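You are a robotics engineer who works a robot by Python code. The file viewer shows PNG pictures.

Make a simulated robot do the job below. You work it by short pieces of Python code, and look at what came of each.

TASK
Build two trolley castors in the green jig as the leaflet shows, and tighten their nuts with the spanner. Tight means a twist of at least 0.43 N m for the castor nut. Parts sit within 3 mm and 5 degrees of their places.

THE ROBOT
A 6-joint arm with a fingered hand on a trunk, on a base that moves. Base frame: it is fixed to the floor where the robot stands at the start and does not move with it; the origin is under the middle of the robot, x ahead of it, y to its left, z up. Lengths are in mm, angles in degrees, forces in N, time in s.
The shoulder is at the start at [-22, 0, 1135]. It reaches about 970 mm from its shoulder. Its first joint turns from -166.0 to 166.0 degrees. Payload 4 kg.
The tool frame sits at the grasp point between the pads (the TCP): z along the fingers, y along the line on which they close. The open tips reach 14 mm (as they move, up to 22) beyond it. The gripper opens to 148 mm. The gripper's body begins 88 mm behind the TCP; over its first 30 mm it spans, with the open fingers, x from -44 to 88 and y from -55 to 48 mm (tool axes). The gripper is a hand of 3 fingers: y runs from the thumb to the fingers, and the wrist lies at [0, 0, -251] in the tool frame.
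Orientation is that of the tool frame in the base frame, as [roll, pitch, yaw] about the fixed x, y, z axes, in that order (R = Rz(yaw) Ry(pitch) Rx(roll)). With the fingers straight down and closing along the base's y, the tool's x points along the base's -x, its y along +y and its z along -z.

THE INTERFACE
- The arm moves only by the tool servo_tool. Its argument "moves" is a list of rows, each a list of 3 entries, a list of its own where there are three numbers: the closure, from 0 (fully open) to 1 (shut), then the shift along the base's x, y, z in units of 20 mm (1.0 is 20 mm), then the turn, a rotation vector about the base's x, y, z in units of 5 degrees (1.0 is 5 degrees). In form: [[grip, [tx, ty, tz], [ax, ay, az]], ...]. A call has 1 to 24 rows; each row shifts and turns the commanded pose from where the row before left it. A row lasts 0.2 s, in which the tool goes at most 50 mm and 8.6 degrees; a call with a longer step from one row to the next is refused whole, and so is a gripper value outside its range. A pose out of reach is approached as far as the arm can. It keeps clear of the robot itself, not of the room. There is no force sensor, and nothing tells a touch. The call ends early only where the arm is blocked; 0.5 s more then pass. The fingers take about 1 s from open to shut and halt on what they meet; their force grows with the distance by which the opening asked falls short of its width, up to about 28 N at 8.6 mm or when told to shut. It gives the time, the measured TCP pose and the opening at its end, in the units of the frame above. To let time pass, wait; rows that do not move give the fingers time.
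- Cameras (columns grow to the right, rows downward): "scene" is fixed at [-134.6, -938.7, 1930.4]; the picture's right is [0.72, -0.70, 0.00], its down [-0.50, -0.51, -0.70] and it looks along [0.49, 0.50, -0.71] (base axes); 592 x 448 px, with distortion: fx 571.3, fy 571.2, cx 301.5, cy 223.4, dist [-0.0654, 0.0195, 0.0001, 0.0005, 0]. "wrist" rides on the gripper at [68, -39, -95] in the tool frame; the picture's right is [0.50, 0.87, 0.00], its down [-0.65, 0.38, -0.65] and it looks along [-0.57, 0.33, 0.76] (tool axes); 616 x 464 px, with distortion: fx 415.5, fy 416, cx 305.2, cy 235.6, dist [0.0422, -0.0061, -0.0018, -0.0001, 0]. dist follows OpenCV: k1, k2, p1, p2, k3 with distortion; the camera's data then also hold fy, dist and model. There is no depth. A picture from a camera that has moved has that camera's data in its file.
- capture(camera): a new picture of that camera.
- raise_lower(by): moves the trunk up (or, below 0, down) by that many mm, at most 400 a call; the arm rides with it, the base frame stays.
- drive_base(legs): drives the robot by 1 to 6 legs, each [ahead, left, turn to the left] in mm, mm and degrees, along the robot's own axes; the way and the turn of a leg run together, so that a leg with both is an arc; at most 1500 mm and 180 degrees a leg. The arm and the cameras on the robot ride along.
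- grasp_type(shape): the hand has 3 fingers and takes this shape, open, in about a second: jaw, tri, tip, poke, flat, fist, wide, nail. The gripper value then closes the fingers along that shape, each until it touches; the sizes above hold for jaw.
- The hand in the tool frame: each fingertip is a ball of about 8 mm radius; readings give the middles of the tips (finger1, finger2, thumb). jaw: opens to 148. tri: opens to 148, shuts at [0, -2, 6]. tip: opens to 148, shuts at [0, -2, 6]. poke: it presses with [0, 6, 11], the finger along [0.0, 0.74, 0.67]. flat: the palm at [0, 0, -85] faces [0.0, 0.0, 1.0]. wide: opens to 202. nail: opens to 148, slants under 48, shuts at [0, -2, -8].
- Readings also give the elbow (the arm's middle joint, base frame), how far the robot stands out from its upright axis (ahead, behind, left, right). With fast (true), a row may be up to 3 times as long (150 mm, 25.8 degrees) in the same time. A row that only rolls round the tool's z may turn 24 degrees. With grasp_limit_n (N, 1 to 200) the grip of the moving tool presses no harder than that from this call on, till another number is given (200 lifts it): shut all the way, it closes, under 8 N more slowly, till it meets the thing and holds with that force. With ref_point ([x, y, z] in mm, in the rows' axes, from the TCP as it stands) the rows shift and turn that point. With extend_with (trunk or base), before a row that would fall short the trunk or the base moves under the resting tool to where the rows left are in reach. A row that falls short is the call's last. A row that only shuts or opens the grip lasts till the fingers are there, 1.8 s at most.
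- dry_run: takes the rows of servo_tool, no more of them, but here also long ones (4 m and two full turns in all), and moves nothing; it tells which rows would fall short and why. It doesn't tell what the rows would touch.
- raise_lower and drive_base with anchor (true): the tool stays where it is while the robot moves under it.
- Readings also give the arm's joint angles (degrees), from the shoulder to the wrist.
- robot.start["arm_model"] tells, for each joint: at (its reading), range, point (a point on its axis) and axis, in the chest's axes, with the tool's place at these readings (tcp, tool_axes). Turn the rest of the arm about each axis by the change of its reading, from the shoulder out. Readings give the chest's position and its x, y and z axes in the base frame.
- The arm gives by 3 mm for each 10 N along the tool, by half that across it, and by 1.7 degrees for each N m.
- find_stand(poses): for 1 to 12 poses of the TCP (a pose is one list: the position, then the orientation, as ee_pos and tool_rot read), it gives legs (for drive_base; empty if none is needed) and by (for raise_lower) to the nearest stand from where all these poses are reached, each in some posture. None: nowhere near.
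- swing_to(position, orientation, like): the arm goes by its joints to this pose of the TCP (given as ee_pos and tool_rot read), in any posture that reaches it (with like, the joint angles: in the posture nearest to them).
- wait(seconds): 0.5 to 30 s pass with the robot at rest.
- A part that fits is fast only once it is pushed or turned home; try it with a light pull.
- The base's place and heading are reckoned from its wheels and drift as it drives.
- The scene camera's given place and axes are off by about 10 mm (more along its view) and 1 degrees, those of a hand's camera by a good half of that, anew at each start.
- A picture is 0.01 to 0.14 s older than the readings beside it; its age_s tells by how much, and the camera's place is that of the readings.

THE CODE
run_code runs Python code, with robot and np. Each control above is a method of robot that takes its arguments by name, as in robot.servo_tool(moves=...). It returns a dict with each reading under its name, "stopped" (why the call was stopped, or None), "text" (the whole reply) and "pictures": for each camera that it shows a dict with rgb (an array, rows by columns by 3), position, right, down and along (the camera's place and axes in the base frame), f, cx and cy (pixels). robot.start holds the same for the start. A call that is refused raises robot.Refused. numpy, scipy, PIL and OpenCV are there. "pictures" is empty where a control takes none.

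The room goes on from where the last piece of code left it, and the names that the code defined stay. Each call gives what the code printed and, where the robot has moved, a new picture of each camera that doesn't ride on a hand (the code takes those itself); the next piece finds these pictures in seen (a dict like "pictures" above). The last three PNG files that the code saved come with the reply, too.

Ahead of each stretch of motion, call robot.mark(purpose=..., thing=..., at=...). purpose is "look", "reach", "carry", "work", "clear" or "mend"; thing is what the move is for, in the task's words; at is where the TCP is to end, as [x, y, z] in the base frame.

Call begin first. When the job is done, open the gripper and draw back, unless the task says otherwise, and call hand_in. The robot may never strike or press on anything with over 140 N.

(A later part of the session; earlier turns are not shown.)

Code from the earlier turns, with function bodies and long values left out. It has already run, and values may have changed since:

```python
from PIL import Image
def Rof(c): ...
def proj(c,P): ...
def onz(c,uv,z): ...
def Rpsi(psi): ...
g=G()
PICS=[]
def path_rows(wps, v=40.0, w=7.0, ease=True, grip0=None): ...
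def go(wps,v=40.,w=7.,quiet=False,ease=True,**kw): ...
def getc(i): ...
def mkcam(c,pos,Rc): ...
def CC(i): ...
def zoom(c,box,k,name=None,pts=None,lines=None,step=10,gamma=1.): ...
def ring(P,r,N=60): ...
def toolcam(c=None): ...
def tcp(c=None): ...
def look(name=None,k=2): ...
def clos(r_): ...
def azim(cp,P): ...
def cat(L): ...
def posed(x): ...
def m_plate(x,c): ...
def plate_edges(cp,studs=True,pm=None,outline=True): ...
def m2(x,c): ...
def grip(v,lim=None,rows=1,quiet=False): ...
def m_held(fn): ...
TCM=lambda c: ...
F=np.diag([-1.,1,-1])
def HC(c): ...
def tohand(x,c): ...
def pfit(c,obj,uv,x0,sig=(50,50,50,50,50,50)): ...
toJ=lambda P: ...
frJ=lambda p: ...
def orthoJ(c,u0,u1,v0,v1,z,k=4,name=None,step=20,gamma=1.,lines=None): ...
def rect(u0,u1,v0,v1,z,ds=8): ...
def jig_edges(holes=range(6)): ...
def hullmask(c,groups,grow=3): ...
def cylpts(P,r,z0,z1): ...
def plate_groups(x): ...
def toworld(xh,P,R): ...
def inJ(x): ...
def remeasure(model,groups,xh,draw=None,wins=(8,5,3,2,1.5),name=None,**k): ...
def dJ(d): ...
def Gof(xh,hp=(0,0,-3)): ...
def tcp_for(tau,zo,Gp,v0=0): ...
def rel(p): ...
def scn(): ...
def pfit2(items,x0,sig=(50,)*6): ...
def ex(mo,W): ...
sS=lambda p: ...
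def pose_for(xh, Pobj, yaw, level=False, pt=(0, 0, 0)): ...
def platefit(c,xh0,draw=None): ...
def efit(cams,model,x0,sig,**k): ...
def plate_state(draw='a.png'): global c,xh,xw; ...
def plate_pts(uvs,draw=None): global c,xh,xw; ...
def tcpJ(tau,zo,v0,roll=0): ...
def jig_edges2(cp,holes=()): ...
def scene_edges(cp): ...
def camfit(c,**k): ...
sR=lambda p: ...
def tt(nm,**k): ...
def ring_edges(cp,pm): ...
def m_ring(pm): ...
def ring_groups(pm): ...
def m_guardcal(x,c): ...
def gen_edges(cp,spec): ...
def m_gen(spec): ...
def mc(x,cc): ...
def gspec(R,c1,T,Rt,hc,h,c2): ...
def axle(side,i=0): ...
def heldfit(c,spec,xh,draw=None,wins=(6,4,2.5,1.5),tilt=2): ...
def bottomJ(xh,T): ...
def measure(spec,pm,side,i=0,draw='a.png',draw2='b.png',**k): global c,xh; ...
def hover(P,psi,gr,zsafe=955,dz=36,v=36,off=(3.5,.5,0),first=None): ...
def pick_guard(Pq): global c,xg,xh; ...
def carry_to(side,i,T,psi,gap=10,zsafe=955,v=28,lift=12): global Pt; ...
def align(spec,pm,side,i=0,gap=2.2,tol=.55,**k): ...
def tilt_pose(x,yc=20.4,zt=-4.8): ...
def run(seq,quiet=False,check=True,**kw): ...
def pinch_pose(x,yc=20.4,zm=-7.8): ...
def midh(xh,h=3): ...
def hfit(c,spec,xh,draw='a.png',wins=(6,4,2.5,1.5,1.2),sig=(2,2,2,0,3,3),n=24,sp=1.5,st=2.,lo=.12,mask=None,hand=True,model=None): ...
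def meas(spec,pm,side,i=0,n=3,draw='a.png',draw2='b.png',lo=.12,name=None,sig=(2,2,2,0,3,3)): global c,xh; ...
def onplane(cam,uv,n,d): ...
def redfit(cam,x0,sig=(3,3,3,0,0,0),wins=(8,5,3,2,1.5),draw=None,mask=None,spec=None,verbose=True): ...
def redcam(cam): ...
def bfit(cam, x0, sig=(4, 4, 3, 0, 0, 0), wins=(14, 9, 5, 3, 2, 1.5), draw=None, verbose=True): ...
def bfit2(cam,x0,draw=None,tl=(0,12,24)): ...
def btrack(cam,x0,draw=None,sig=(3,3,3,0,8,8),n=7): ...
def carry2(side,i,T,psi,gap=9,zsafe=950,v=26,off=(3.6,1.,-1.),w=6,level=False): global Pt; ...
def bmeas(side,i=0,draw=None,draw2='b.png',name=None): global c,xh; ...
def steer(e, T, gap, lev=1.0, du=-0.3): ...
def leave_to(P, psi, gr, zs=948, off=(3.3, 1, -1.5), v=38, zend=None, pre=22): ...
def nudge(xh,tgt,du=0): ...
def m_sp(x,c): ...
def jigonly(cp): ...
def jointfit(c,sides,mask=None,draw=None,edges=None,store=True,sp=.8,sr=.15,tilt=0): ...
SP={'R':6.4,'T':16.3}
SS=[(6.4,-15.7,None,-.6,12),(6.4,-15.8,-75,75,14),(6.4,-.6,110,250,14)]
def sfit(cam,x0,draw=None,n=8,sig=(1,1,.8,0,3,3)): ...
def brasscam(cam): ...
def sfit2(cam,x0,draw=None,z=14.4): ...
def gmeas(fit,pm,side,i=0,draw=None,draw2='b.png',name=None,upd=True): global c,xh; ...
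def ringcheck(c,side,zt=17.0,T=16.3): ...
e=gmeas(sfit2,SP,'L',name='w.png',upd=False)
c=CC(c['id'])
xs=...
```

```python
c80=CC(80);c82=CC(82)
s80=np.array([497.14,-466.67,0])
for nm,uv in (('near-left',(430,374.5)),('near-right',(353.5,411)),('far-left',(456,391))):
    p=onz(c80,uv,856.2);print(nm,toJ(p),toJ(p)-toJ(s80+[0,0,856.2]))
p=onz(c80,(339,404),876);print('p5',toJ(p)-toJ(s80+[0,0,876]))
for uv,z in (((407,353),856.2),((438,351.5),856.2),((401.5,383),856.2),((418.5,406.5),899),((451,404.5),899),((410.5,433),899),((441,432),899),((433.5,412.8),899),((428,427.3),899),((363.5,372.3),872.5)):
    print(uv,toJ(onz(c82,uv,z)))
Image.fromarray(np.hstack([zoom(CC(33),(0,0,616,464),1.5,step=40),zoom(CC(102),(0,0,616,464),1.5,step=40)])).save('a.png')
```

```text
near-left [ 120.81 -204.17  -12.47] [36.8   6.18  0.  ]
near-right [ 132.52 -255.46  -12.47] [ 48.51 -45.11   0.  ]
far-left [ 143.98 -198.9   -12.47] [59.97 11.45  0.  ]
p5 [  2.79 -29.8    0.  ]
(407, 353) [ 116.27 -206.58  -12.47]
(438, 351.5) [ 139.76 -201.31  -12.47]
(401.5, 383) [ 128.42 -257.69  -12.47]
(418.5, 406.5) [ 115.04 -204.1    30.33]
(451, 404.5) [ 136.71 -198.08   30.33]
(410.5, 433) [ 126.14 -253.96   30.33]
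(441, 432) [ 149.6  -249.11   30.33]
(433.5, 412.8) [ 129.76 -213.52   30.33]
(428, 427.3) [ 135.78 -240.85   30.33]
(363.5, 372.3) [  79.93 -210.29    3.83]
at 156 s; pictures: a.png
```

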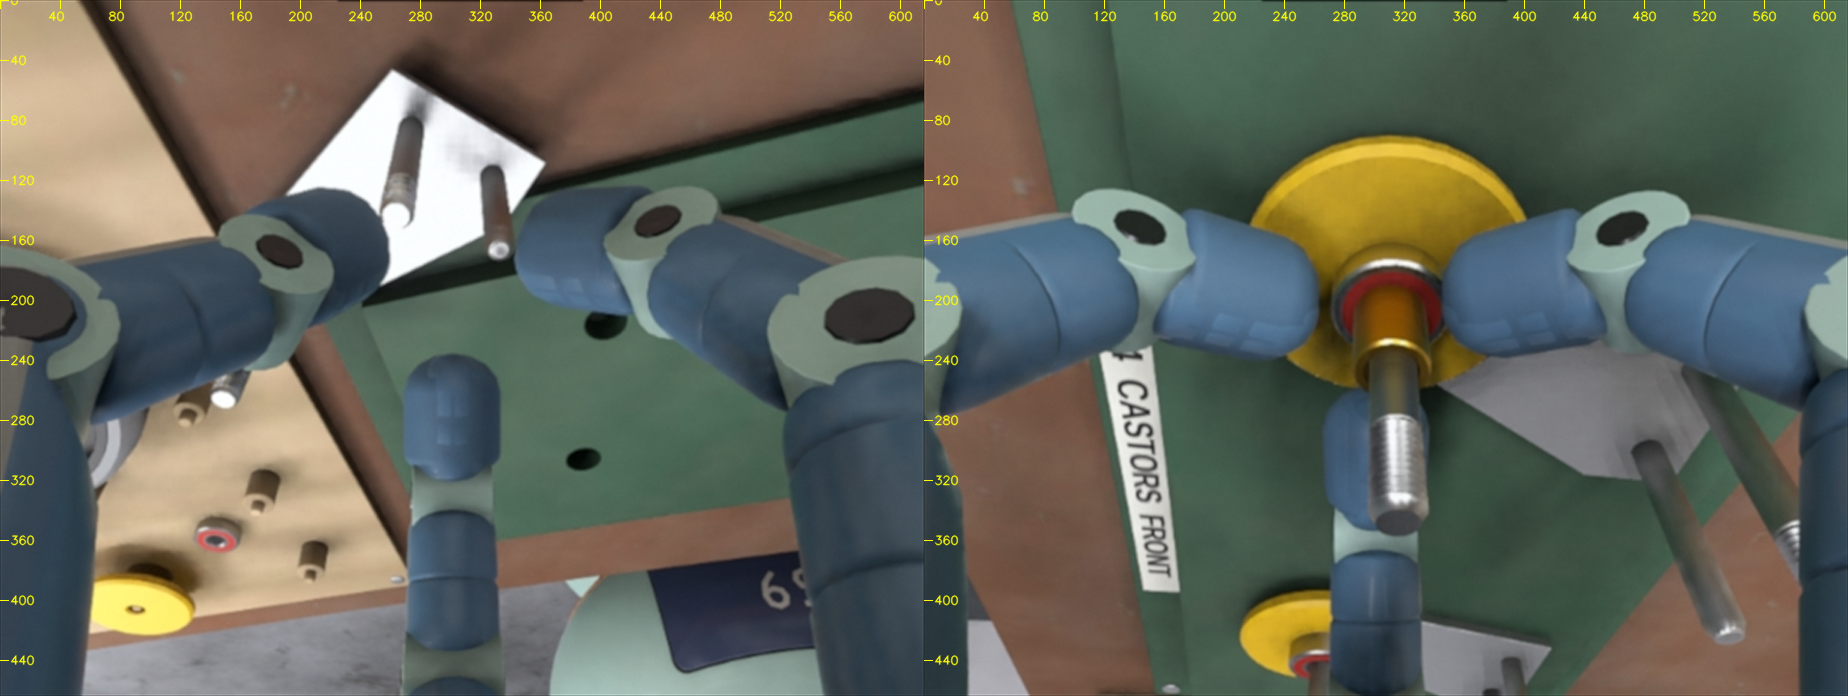

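```python
tc=toolcam();cc=mkcam(getc(102),tc['position'],Rof(tc))
d1=np.array([.866,.5,0]);n1=np.array([.5,-.866,0])
for nm,uv,o in (('jaw r22 J3',(438,147),9),('jaw r22 J2',(579,210),10),('nail r12.5 J3',(425,166),9),('nail r12.5 J2',(603,204),10),('nail r20 J3',(466,152),9),('jaw r38 J3',(515,129),9),('jaw r44 J3',(543,107),9)):
    p=onplane(cc,uv,n1,o);print(nm,'r %.1f up %.1f'%(p@d1,-p[2]))
# knuckle disc radius
for uv in ((563,240),(513,205),(590,170)):
    p=onplane(cc,uv,n1,10);print('J2 rim','r %.1f up %.1f'%(p@d1,-p[2]))
for uv in ((478,135),(403,165),(455,124)):
    p=onplane(cc,uv,n1,9);print('J3 rim','r %.1f up %.1f'%(p@d1,-p[2]))
```

```text
jaw r22 J3 r 37.9 up 10.5
jaw r22 J2 r 50.4 up 41.6
nail r12.5 J3 r 34.1 up 14.9
nail r12.5 J2 r 53.1 up 42.0
nail r20 J3 r 42.0 up 16.3
jaw r38 J3 r 51.2 up 15.9
jaw r44 J3 r 57.2 up 13.1
J2 rim r 46.5 up 45.7
J2 rim r 43.7 up 35.8
J2 rim r 55.0 up 34.8
J3 rim r 45.5 up 12.6
J3 rim r 30.1 up 11.2
J3 rim r 43.0 up 5.2
at 156 s; pictures: none, as the robot has not moved
```

```python
Ps=frJ([81.3,-210.3,3.8]);ps=-96.4
robot.mark(purpose='reach',thing='spacer (right castor)',at=[float(v) for v in Ps+[0,0,3]])
leave_to(np.r_[Ps[:2],945],ps,.835,zs=950,off=(3.5,1,-1.5))
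q=robot.grasp_type(shape='jaw');g.last=q;g.grip=0.
run(path_rows([(g.P+[0,0,-10],g.R,clos(18.5))],v=3,ease=False,grip0=clos(18.5))+[(g.P+[0,0,-z],g.R,clos(18.5)) for z in (16,22,27)])
c=look('w.png')
xs=efit([c],m_gen(SS),np.r_[Ps,0,0,0],[3,3,.5,0,0,0],wins=(10,6,4,2.5,1.5),draw='a.png');xh=tohand(xs,c);xh[3]=0;print(xs,xh)
```

```text
t 159.1 pos [493.0, -463.3, 944.7] psi -96.5 err [ 1.86  3.34 -1.8 ] [ 0.31  0.07 -0.1 ] w 24.7 stop None q [34.3, 23.5, 0.0, 112.3, 6.6, 38.8, -54.1]
t 161.9 pos [494.7, -465.6, 916.4] psi -96.5 err [ 3.56  1.04 -3.1 ] [ 0.21  0.08 -0.1 ] w 39.2 stop None q [34.0, 26.8, 0.0, 112.6, 7.1, 35.2, -54.4]
pic 103 tcp [ 496.51 -465.14  916.38] off [ 5.38  1.49 -3.12] rot [ 0.21 -0.08 -0.04] tips [24.39 22.71 33.5 ] [5.9 5.5 6.6]
efit n 50 med 0.18 in 0.92 x [ 495.09 -464.91  872.69    0.      0.      0.  ] sd [0.07 0.14 0.32 0.   0.   0.  ]
[ 495.09 -464.91  872.69    0.      0.      0.  ] [  0.1   -1.48 -43.69   0.    -0.06  -0.22]
at 162 s; pictures: scene, w.png, a.png
```

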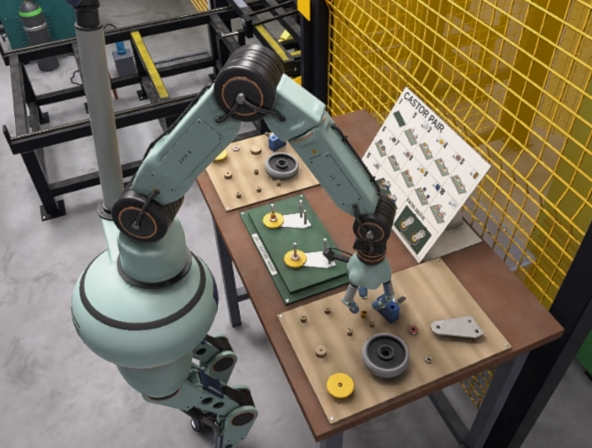

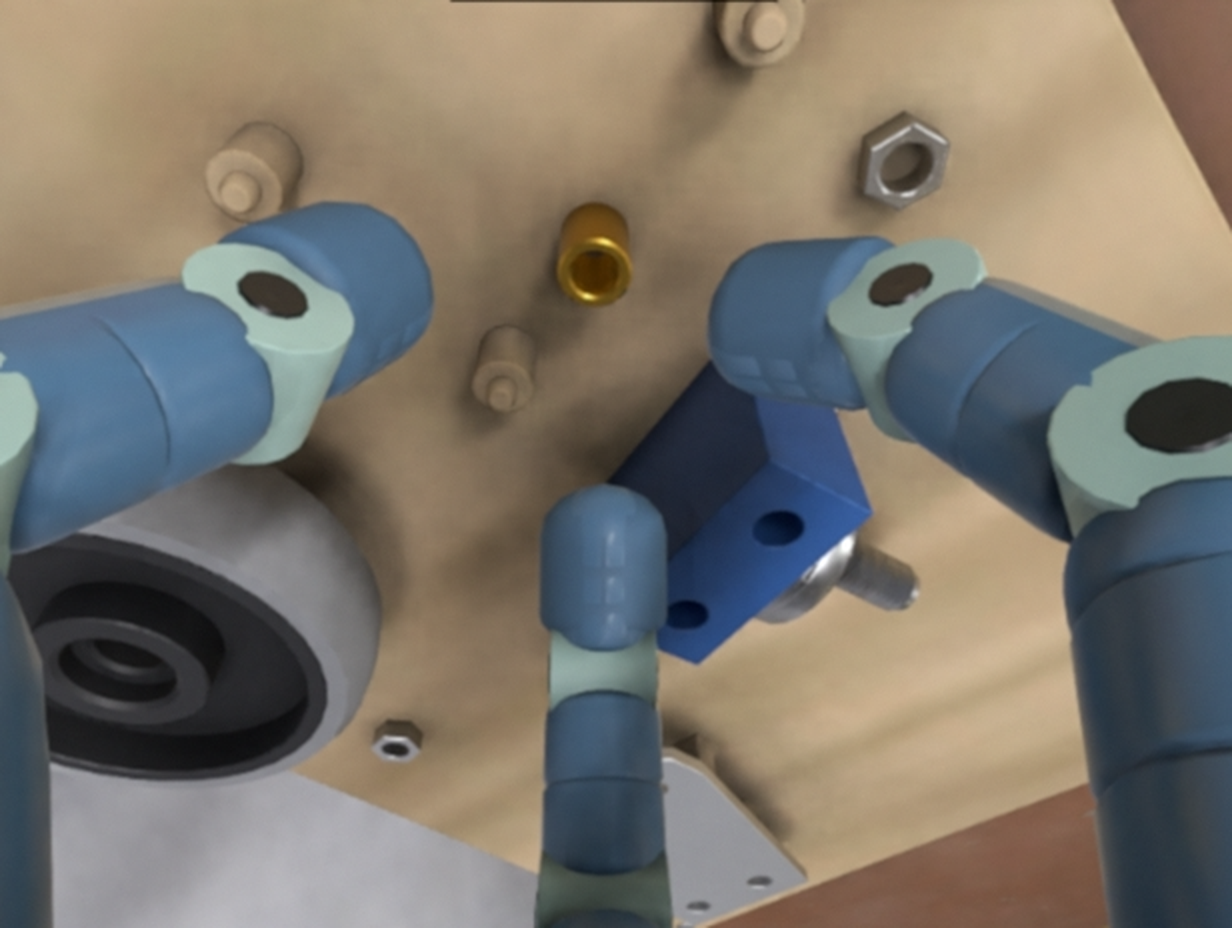

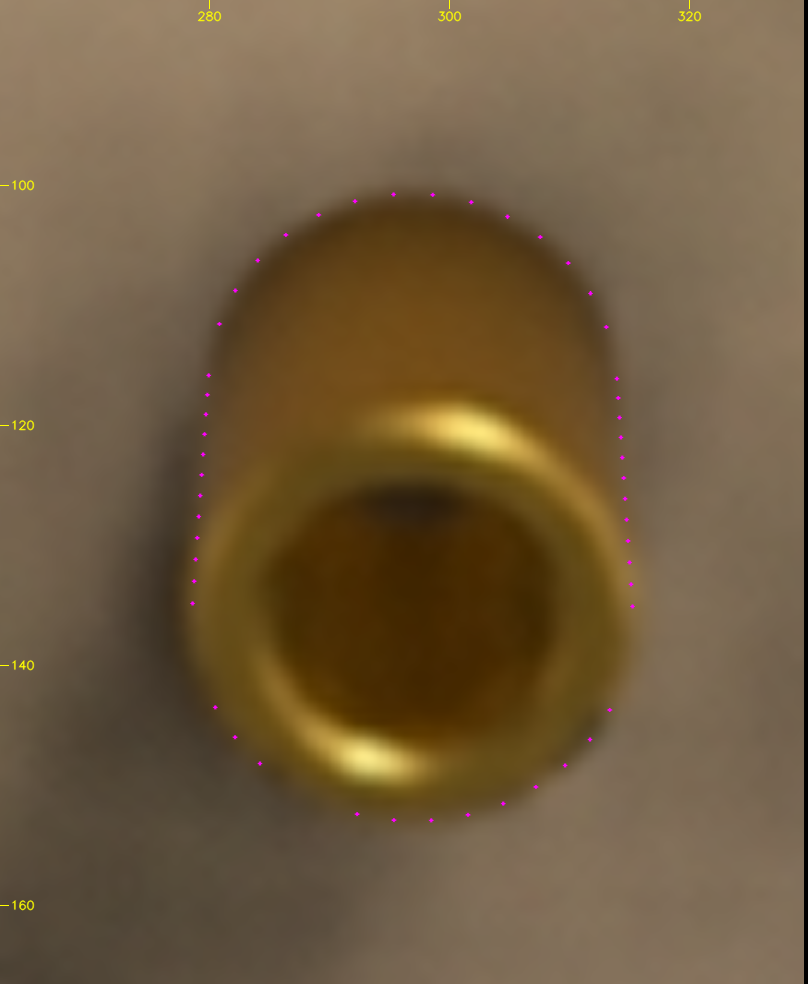

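```python
rel=lambda uv,z:(toJ(onz(c,uv,z))-toJ(xs[:3]))[:2]
A_=rel((385.5,231.5),899.2);B_=rel((436,256),899.2);C_=rel((348.5,331.5),899.2);p5=rel((250.5,196.5),876.2);print(A_,B_,C_,p5,'holes',toJ(onz(c,(389,264),899.2)),toJ(onz(c,(342,307.5),899.2)))
from scipy.spatial import cKDTree
def finger_pts(r,az,shape='jaw'):
    J=[(r,-6),(r+15.5,12),(r+29,42),(r+20,85)] if shape=='jaw' else [(r,8),(r+21,17),(r+40,42),(r+30,85)]
    P=np.vstack([np.linspace(J[i],J[i+1],12) for i in range(3)]);a=np.radians(az)
    return np.c_[P[:,0]*np.cos(a),P[:,0]*np.sin(a),P[:,1]]
def dbox(P,A,ex,ey,L,W,H):
    q=np.c_[(P[:,:2]-A)@ex,(P[:,:2]-A)@ey,P[:,2]];return np.linalg.norm(np.maximum(np.maximum(-q,q-[L,W,H]),0),axis=1)
def dcyl(P,C,r,H): return np.hypot(np.maximum(np.linalg.norm(P[:,:2]-C,axis=1)-r,0),np.maximum(P[:,2]-H,0))
ex=(B_-A_)/np.linalg.norm(B_-A_);ey=np.array([ex[1],-ex[0]])
for az in range(306,324,3):
    P=finger_pts(18.5,az)+[0,0,19.]
    print(az,'psi %.1f'%(az-21.4-390),'block %.1f peg %.1f'%(dbox(P,A_,ex,ey,24,52,43).min()-10,min(dcyl(P,p5,5.5,14).min(),dcyl(P,p5,2.5,20).min())-10))
```

```text
[35.3   6.39] [56.87 12.05] [ 68.15 -37.83] [  3.57 -28.31] holes [ 129.82 -211.42   30.53] [ 136.   -239.02   30.53]
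306 psi -105.4 block 11.2 peg -1.0
309 psi -102.4 block 9.2 peg 0.1
312 psi -99.4 block 7.4 peg 1.2
315 psi -96.4 block 5.5 peg 2.2
318 psi -93.4 block 3.8 peg 3.2
321 psi -90.4 block 2.1 peg 4.3
at 162 s; pictures: none, as the robot has not moved
```

```python
ps=-94.
Pn=nudge(xh,[0,0,-21],-.6)
go([(Pn,Rpsi(ps),g.grip)],v=7)
c=look('w.png');xs=efit([c],m_gen(SS),xs,[2,2,.5,0,0,0],wins=(8,6,4,2.5,1.5));xh=tohand(xs,c);xh[3]=0;print(xs,xh)
```

```text
t 163.5 pos [492.0, -466.1, 896.3] psi -94.5 err [ 2.9   0.25 -0.51] [ 0.28 -0.22 -0.5 ] w 21.3 stop None q [34.1, 29.3, 0.0, 112.9, 7.6, 32.2, -57.1]
pic 104 tcp [ 493.72 -466.25  894.61] off [ 4.62  0.1  -2.21] rot [ 0.29  0.06 -0.56] tips [18.21 18.52 17.91] [6.  6.8 6.7]
efit n 52 med 0.26 in 0.75 x [ 494.06 -464.25  872.84    0.      0.      0.  ] sd [0.07 0.14 0.28 0.   0.   0.  ]
[ 494.06 -464.25  872.84    0.      0.      0.  ] [ -1.91   0.21 -21.77   0.     0.08  -0.29]
at 163 s; pictures: scene, w.png
```

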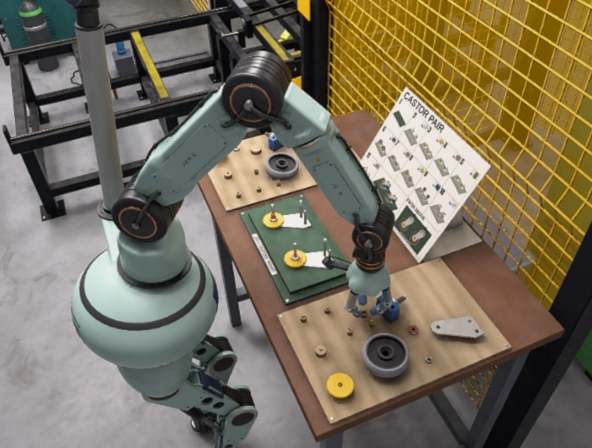

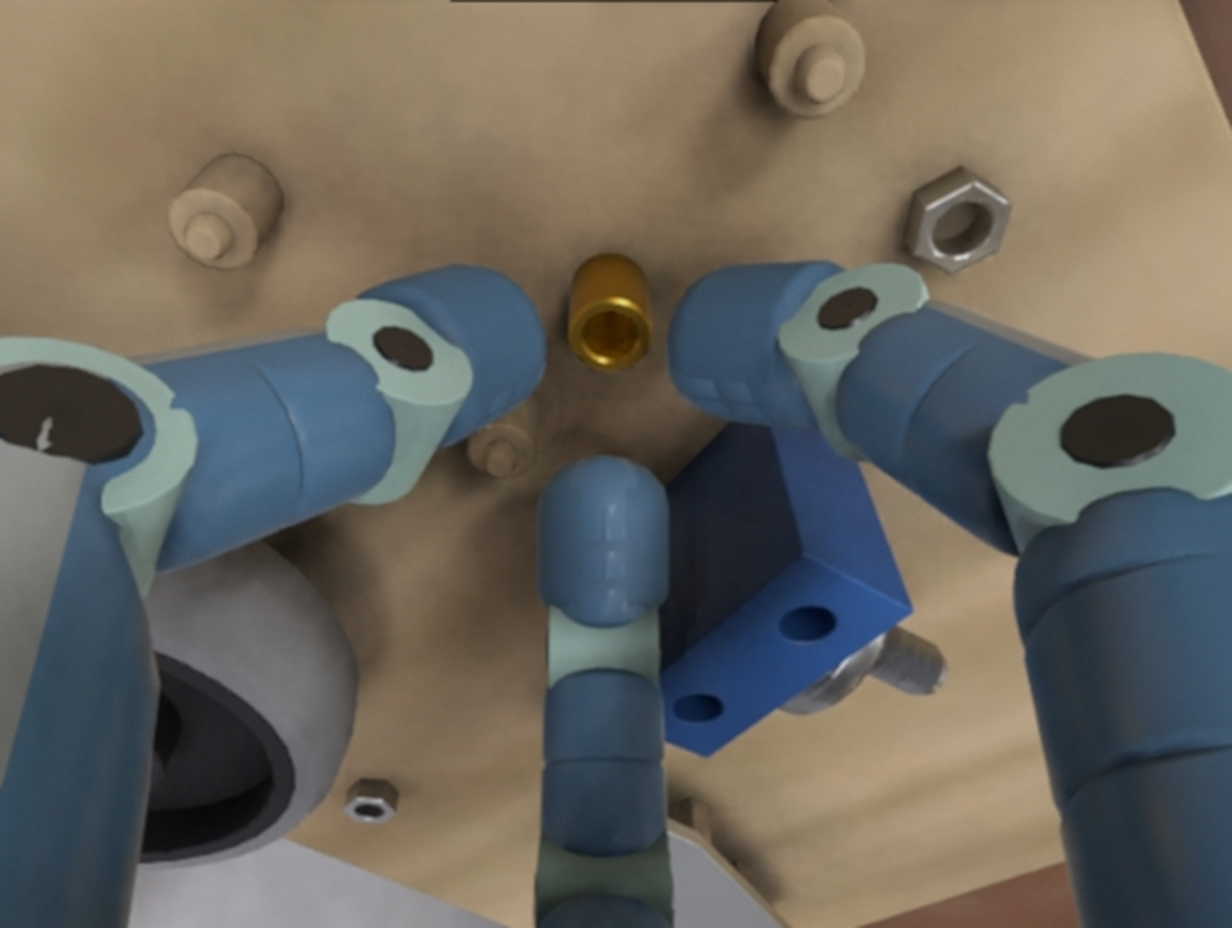

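```python
Pn=nudge(xh*[.7,.7,1,0,0,0],[0,0,-2.7],-.2)
go([(np.r_[Pn[:2],g.P[2]-4],g.R,g.grip),(Pn,g.R,g.grip)],v=6)
c=look();xh=efit([HC(c)],m_gen(SS),[0,0,-2.7,0,0,0],[2,2,.7,0,0,0],wins=(8,6,4,2.5,1.5),draw='a.png')
assert np.hypot(*xh[:2])<1.8 and -4.2<xh[2]<-1
grip(1.,4)
c=look('w.png');print(g.last['width'])
```

```text
t 164.7 pos [489.7, -462.5, 877.8] psi -94.5 err [0.55 2.45 0.06] [ 0.29 -0.12 -0.5 ] w 21.3 stop None q [33.9, 31.3, 0.0, 113.5, 8.2, 29.7, -57.6]
pic 105 tcp [ 492.67 -463.21  877.36] off [ 3.52  1.74 -0.38] rot [ 0.12 -0.02 -0.53] tips [18.21 18.52 17.91] [6.  6.8 6.7]
efit n 50 med 0.35 in 0.70 x [ 0.78  1.64 -3.25  0.    0.    0.  ] sd [0.16 0.11 0.28 0.   0.   0.  ]
Traceback (most recent call last):
  File "code141", line 4, in <module>
    assert np.hypot(*xh[:2])<1.8 and -4.2<xh[2]<-1
           ^^^^^^^^^^^^^^^^^^^^^^^^^^^^^^^^^^^^^^^
AssertionError
at 165 s; pictures: scene, a.png
```

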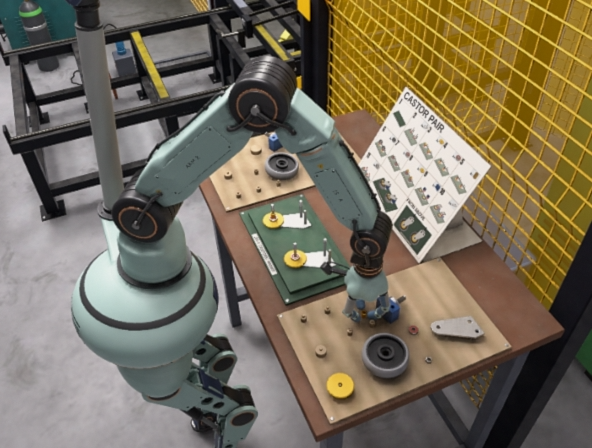

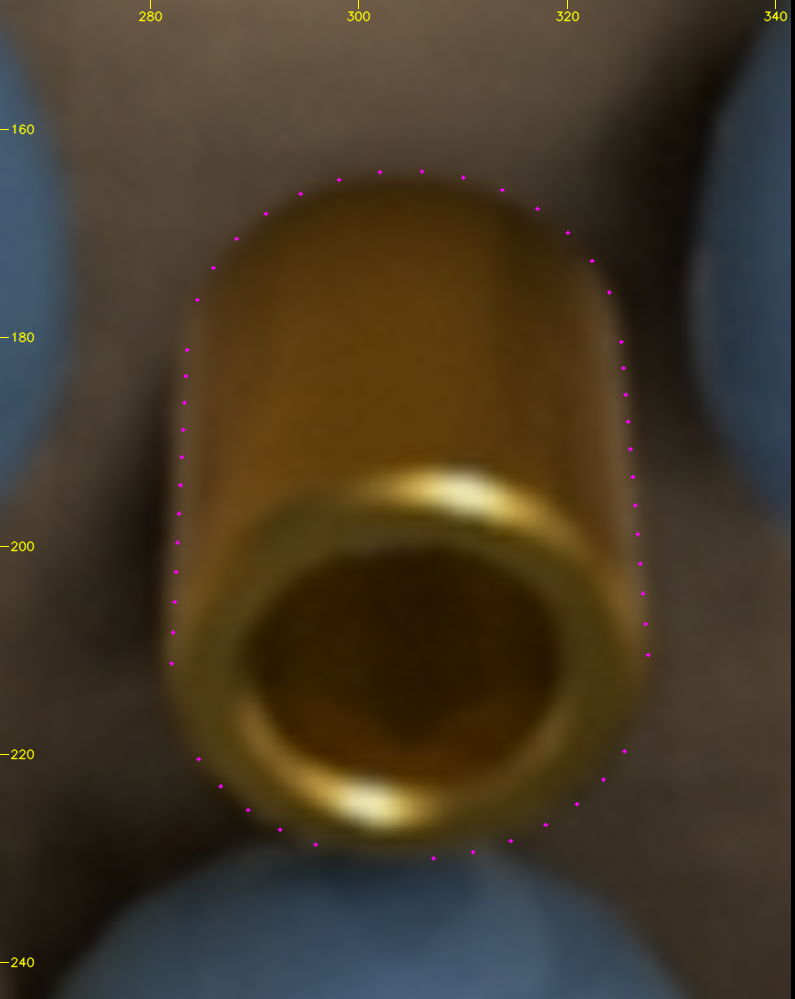

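```python
go([(g.P+g.R@F@np.array([.5,1.,-1.5]),g.R,g.grip)],v=4,ease=False)
grip(1.,4)
c=look('w.png');print(g.last['width'])
SH=[(6.4,-.6,85,275,28),(6.4,-15.8,-27,27,20),(6.4,-2,None,-.6,3)]
xh=sfit2(HC(c),[0,0,-2.5,0,0,0],'a.png',z=-2.5);midh(xh,16.3)
```

```text
t 165.3 pos [493.5, -463.6, 875.5] psi -94.5 err [ 3.39  1.92 -0.74] [ 0.29 -0.12 -0.5 ] w 21.3 stop None q [33.8, 31.8, 0.0, 113.2, 8.2, 29.6, -57.5]
t 166.4 pos [493.5, -463.6, 875.7] psi -94.5 err [ 3.39  1.92 -0.54] [ 0.29 -0.12 -0.5 ] w 10.1 stop None q [33.8, 31.7, 0.0, 113.2, 8.2, 29.6, -57.6]
pic 106 tcp [ 493.81 -464.4   874.25] off [ 3.7   1.12 -1.99] rot [ 0.22 -0.03 -0.44] tips [11.64 12.48 13.41] [7.  6.2 4.5]
10.1
efit n 51 med 0.15 in 0.86 x [ 1.21  0.63 -2.49  0.    0.06 -1.  ] sd [0.14 0.1  0.14 0.   0.59 0.53]
mid [  1.49   0.65 -18.79] toward cam -1.61 side -0.19 N [-0.02 -0.    1.  ] tilt 1.0
at 166 s; pictures: scene, w.png, a.png
```

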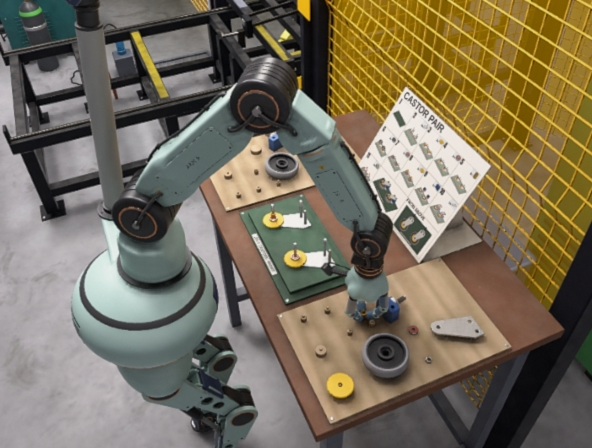

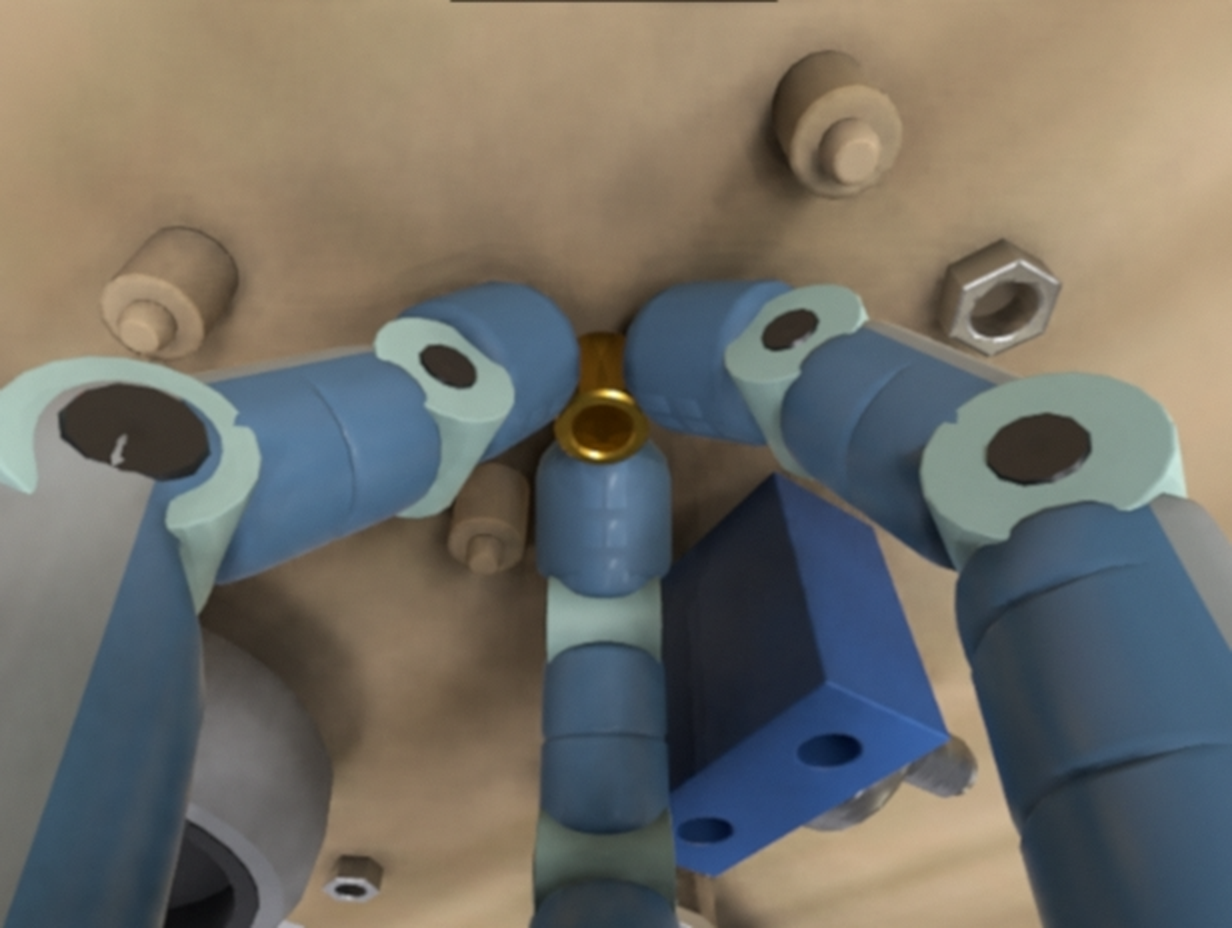

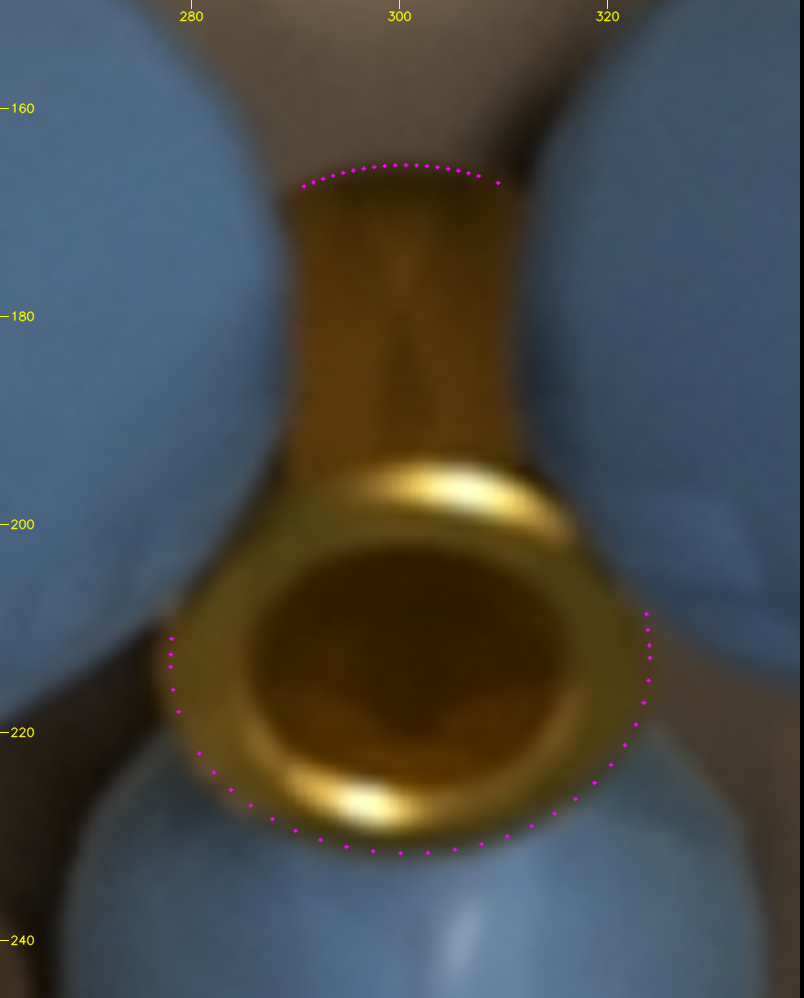

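```python
robot.mark(purpose='carry',thing='spacer (right castor)',at=[float(v) for v in frJ(axle('R')+[0,0,27])])
go([(g.P+dJ([-1.,0,20]),g.R,g.grip),(g.P+dJ([-3,3,42]),g.R,g.grip)],v=12)
sfitj=lambda cam,x0,draw=None:sfit2(cam,x0,draw,z=-1.5)
c=look();xh=sfitj(HC(c),xh);midh(xh,16.3);assert 8<g.last['width']<12 and np.hypot(*xh[4:])<6
carry2('R',0,16.3,ps,gap=9,off=(3.7,2,-1.5),v=30,zsafe=962)
e=gmeas(sfitj,SP,'R',draw='a.png');ringcheck(c,'R')
```

```text
t 167.9 pos [490.3, -457.9, 918.1] psi -94.5 err [ 1.89  3.73 -0.14] [ 0.19 -0.11 -0.5 ] w 10.5 stop None q [34.0, 25.9, 0.0, 114.3, 7.2, 34.3, -56.5]
pic 107 tcp [ 490.79 -457.85  915.81] off [ 2.38  3.79 -2.43] rot [ 0.22  0.04 -0.52] tips [11.68 12.61 13.4 ] [5.4 5.4 5.7]
efit n 54 med 0.11 in 0.81 x [ 1.41  0.24 -1.55  0.    2.25 -1.9 ] sd [0.15 0.08 0.14 0.   0.49 0.5 ]
mid [  1.95   0.88 -17.83] toward cam -2.13 side -0.22 N [-0.03 -0.04  1.  ] tilt 2.9
t 170.3 pos [492.7, -238.8, 958.3] psi -94.0 err [ 1.06  1.16 -0.44] [-0.01 -0.1  -0.  ] w 10.4 stop None q [8.5, 4.1, 0.0, 141.2, 2.2, 27.7, -27.6]
pic 108 tcp [ 494.76 -237.44  955.11] off [ 3.12  2.51 -3.63] rot [ 0.05 -0.12 -0.02] tips [11.68 12.66 13.6 ] [5.4 6.2 5.3]
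efit n 54 med 0.25 in 0.87 x [ 2.14  0.94 -1.41  0.   -1.41  6.09] sd [0.15 0.1  0.14 0.   0.72 0.75]
efit n 170 med 0.26 in 0.72 x [-1.63  0.24  0.93 -0.27 -0.09 -0.08 -0.74  0.26  0.02  0.    0.  ] sd [0.24 0.26 0.15 0.07 0.05 0.04 0.09 0.12 0.06 0.   0.  ]
bottom - stud top [-2.08  0.54  8.37] tilt [5.94 0.76] off [ 1.54  2.29 -2.35] xh [ 2.14  0.94 -1.41  0.   -1.41  6.09]
ring [-0.56  0.43 16.88] bottom - stud top by ring [-1.99  0.7   8.49]
at 170 s; pictures: scene, b.png, a.png
```

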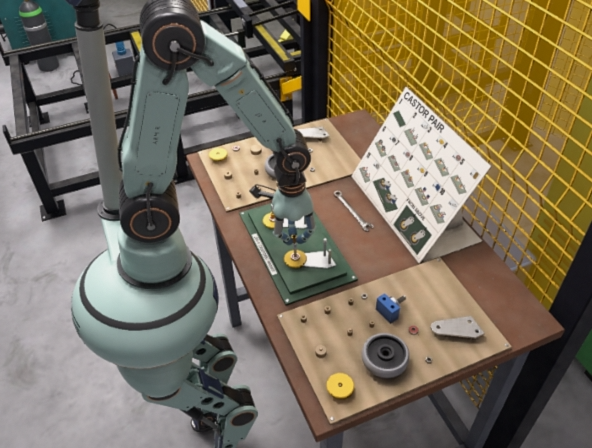

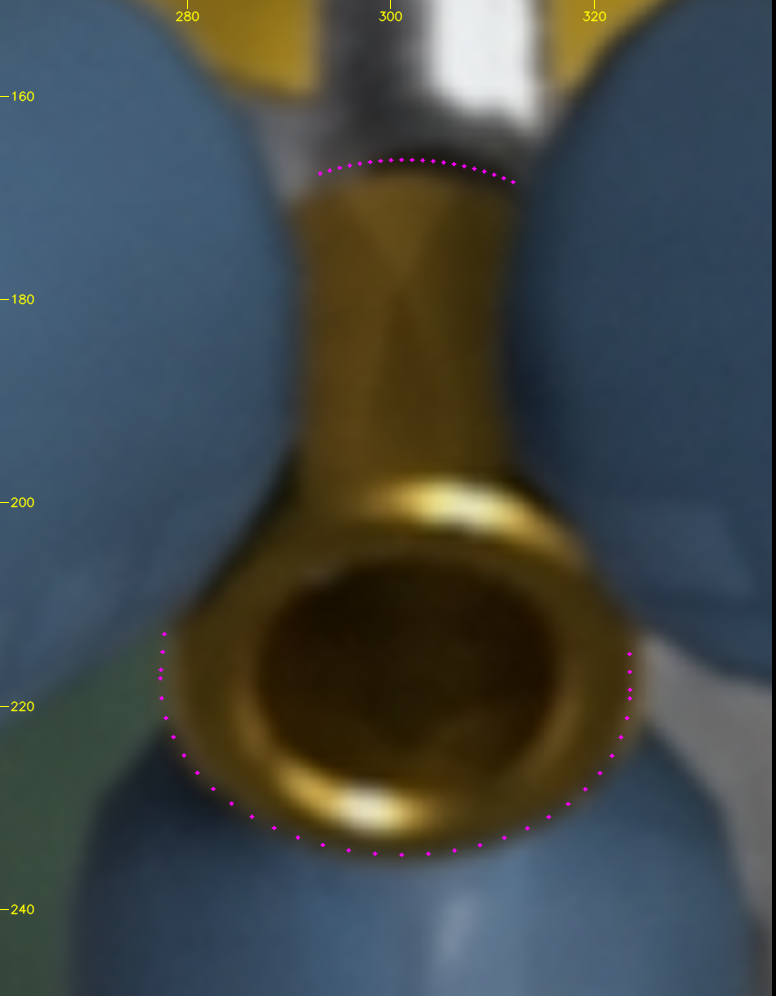

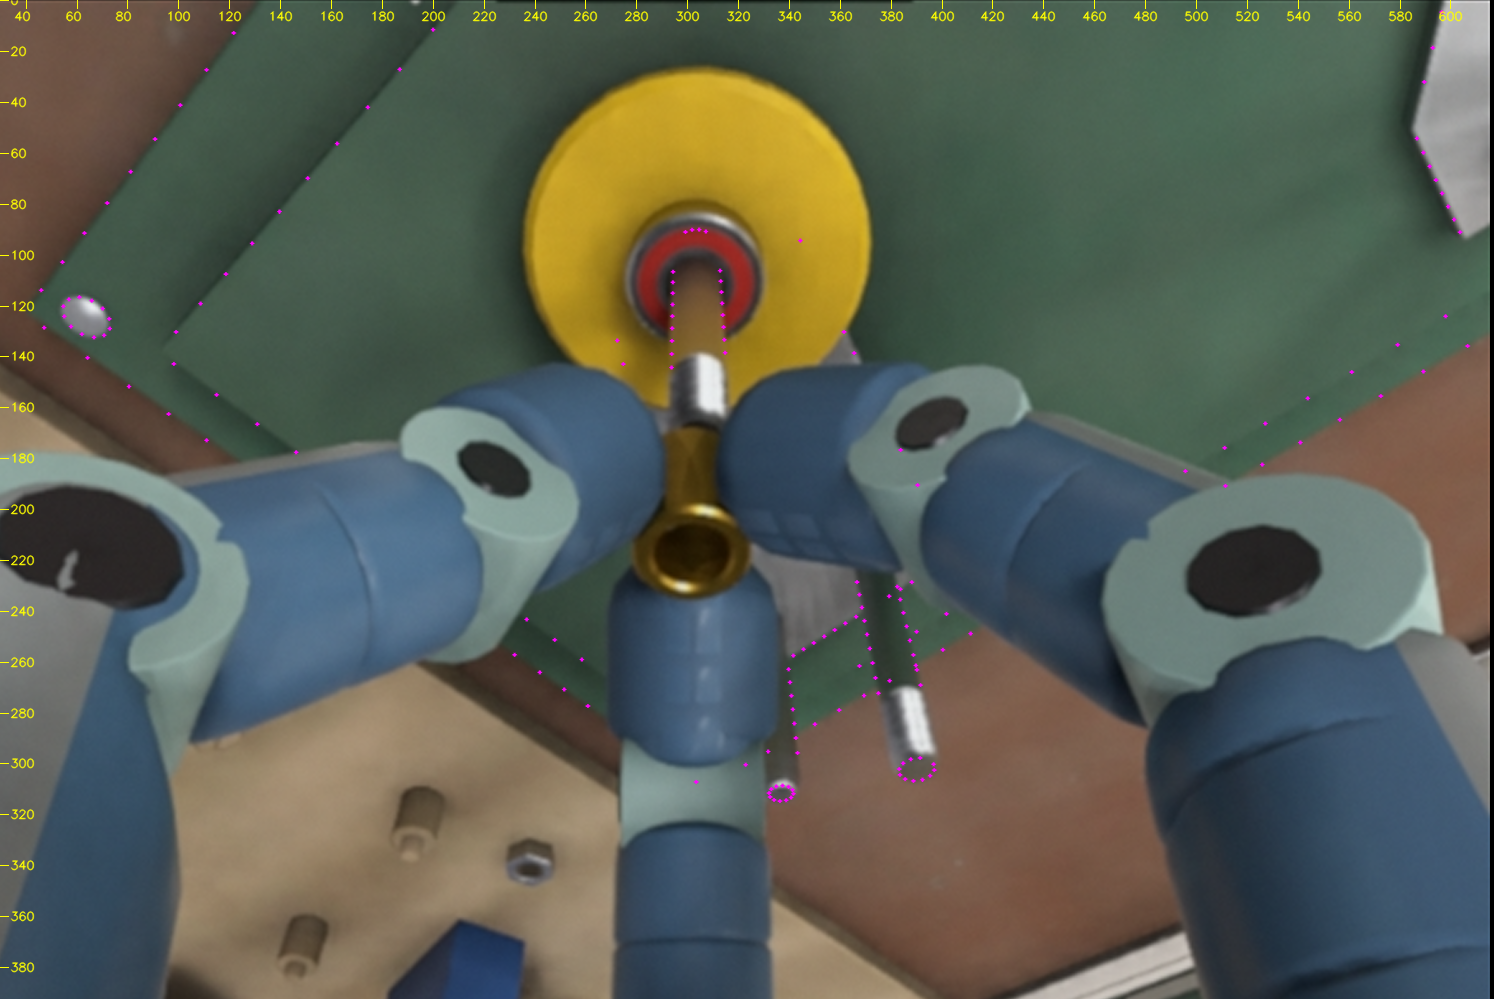

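```python
def sp_from_px(c,uvb,uvt,z):
    h=HC(c);d=np.array([-.866,-.5,0]);B=onz(h,uvb,z-15.8)-6.4*d-[0,0,.5];Tt=onz(h,uvt,z);N=(Tt-B)/np.linalg.norm(Tt-B)
    return np.r_[Tt,0,np.degrees(-N[1]),np.degrees(N[0])]
def eof(side,T,i=0):
    xw=toworld(xh,*tcp());P_,R_=posed(xw);return toJ(P_-T*R_[:,2])-axle(side,i)
xh=sp_from_px(c,(301.3,168),(301.9,216.7),-.6);midh(xh,16.3);g.plates['R'][:2]=[-.5,.5];e=eof('R',16.3);print(e)
go([(g.P+dJ([-e[0]*.7-.3,-e[1]*.7,3.2-e[2]]),g.R,g.grip)],v=3.5,ease=False)
c=look();x=jointfit(c,'R',mask=hullmask(HC(c),ring_groups(SP)(xh)));c=CC(c['id']);print(eof('R',16.3)-[x[6],x[7],0]);ringcheck(c,'R')
zoom(c,(265,135,340,245),9,'a.png',pts=proj(HC(c),[xh[:3]]),lines=[proj(c,ring(frJ(axle('R')+[x[6],x[7],-1]),3.9,40))])
```

```text
mid [  1.08   0.68 -16.88] toward cam -1.27 side 0.05 N [-0.05 -0.02  1.  ] tilt 2.9
[-1.73  0.03  9.11]
t 171.2 pos [491.8, -237.8, 951.3] psi -94.1 err [-0.67  2.51 -1.54] [ 0.09 -0.11 -0.1 ] w 10.4 stop None q [8.7, 5.1, 0.0, 141.1, 2.6, 26.8, -28.1]
pic 109 tcp [ 495.42 -238.66  951.05] off [ 2.95  1.65 -1.79] rot [ 0.04 -0.17 -0.04] tips [11.68 12.66 13.6 ] [5.4 6.2 5.3]
efit n 173 med 0.24 in 0.77 x [-0.97  0.69 -0.15 -0.01 -0.08 -0.13 -0.1  -0.02  0.12  0.    0.  ] sd [0.22 0.24 0.15 0.06 0.05 0.04 0.08 0.12 0.06 0.   0.  ]
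[-0.33  0.22  3.67]
ring [-0.55  0.38 16.88] bottom - stud top by ring [-0.39  0.32  3.79]
at 171 s; pictures: scene, a.png
```

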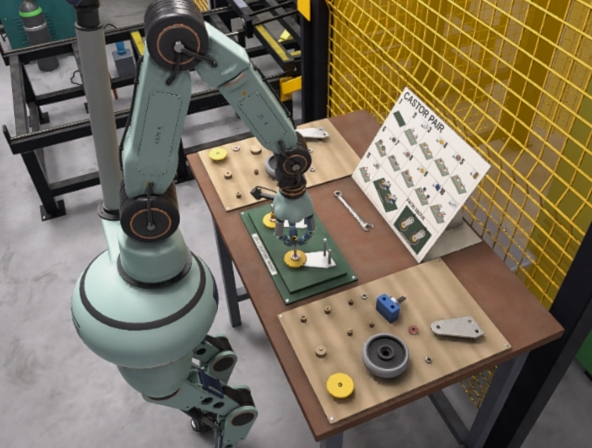

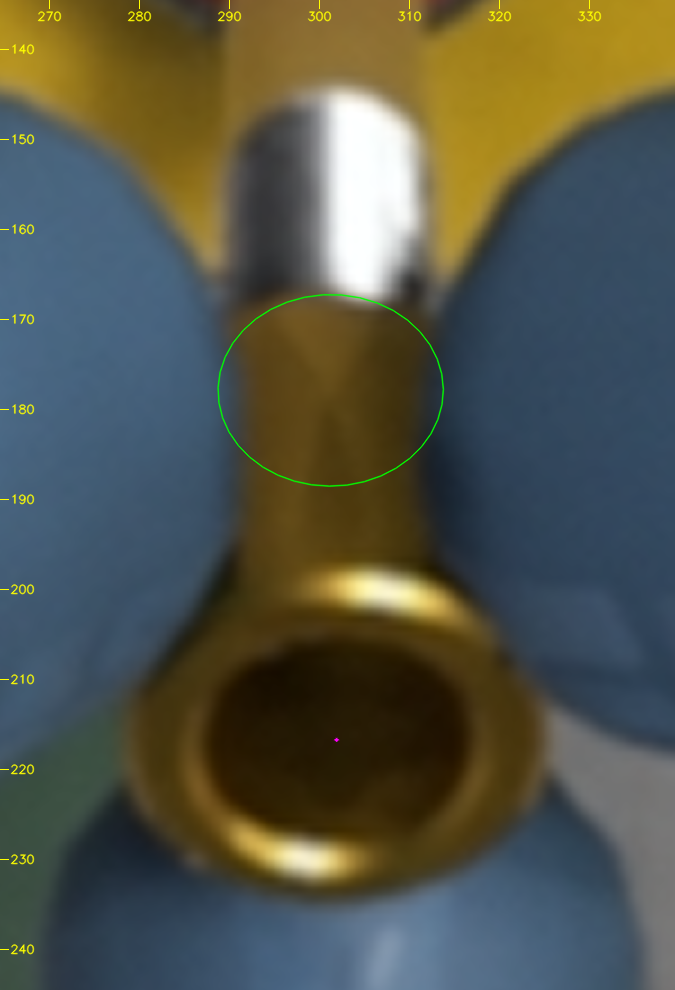

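```python
robot.mark(purpose='carry',thing='spacer (right castor)',at=[float(v) for v in frJ([0,0,36])])
go([(g.P+dJ([0,0,-12]),g.R,g.grip)],v=3,ease=False)
c=look();x=jointfit(c,'R',mask=hullmask(HC(c),ring_groups(SP)(xh)));c=CC(c['id']);e=eof('R',16.3)-[x[6],x[7],0];print(e)
zoom(c,(255,115,350,255),7,'a.png',pts=proj(HC(c),[xh[:3]]),lines=[proj(c,ring(frJ(axle('R')+[x[6],x[7],-1]),3.9,40))])
```

```text
t 172.3 pos [493.7, -238.6, 938.7] psi -94.2 err [ 1.23  1.71 -2.14] [ 0.09 -0.11 -0.2 ] w 10.4 stop None q [8.7, 7.3, 0.0, 141.3, 2.8, 24.4, -28.4]
pic 110 tcp [ 495.83 -239.51  938.13] off [ 3.36  0.8  -2.71] rot [ 0.14 -0.01 -0.07] tips [11.68 12.66 13.6 ] [5.4 6.2 5.3]
efit n 173 med 0.21 in 0.80 x [-1.53  0.99  0.05 -0.2  -0.37 -0.01 -0.04 -0.13  0.12  0.    0.  ] sd [0.22 0.23 0.15 0.06 0.05 0.04 0.09 0.13 0.06 0.   0.  ]
[ 0.35 -0.23 -8.68]
at 172 s; pictures: scene, a.png
```

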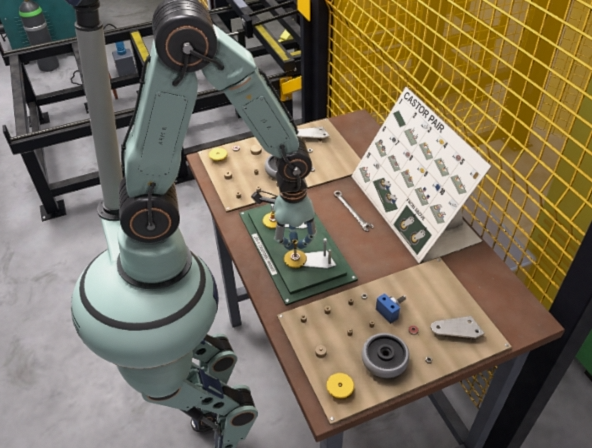

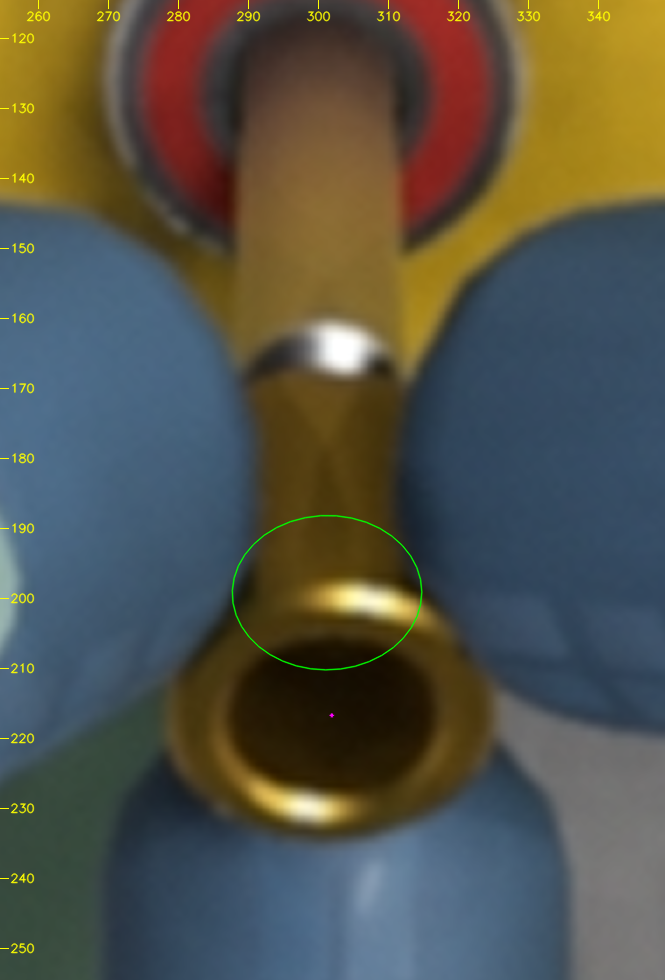

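```python
go([(g.P+dJ([-e[0]-.7,-e[1]*.5,-42.8-e[2]]),g.R,g.grip)],v=8)
robot.mark(purpose='clear',thing='spacer (right castor)',at=[float(v) for v in frJ([0,0,90])])
grip(clos(22),20)
c=look('w.png');x=jointfit(c,'R');c=CC(c['id'])
Image.fromarray(np.hstack([zoom(CC(69),(320,290,520,440),4.4,step=20),zoom(CC(103),(0,240,200,390),4.4,step=20)])).save('a.png')
```

```text
t 174.6 pos [492.9, -237.4, 904.1] psi -94.2 err [ 1.36  2.42 -2.62] [-0.01 -0.1  -0.2 ] w 10.6 stop None q [8.4, 13.1, 0.0, 142.4, 3.7, 17.5, -29.1]
t 175.6 pos [492.5, -236.9, 904.1] psi -94.2 err [ 0.96  2.92 -2.62] [-0.01 -0.1  -0.2 ] w 28.4 stop None q [8.4, 13.0, 0.0, 142.5, 3.7, 17.5, -29.1]
pic 111 tcp [ 494.43 -238.09  904.38] off [ 2.89  1.73 -2.34] rot [ 0.01 -0.15 -0.01] tips [20.92 22.18 20.81] [5.3 6.3 4.6]
efit n 182 med 0.22 in 0.80 x [-1.    0.72 -0.35 -0.07 -0.06  0.04 -0.35 -0.18  0.19  0.    0.  ] sd [0.16 0.19 0.12 0.05 0.04 0.06 0.1  0.14 0.07 0.   0.  ]
at 176 s; pictures: scene, w.png, a.png
```

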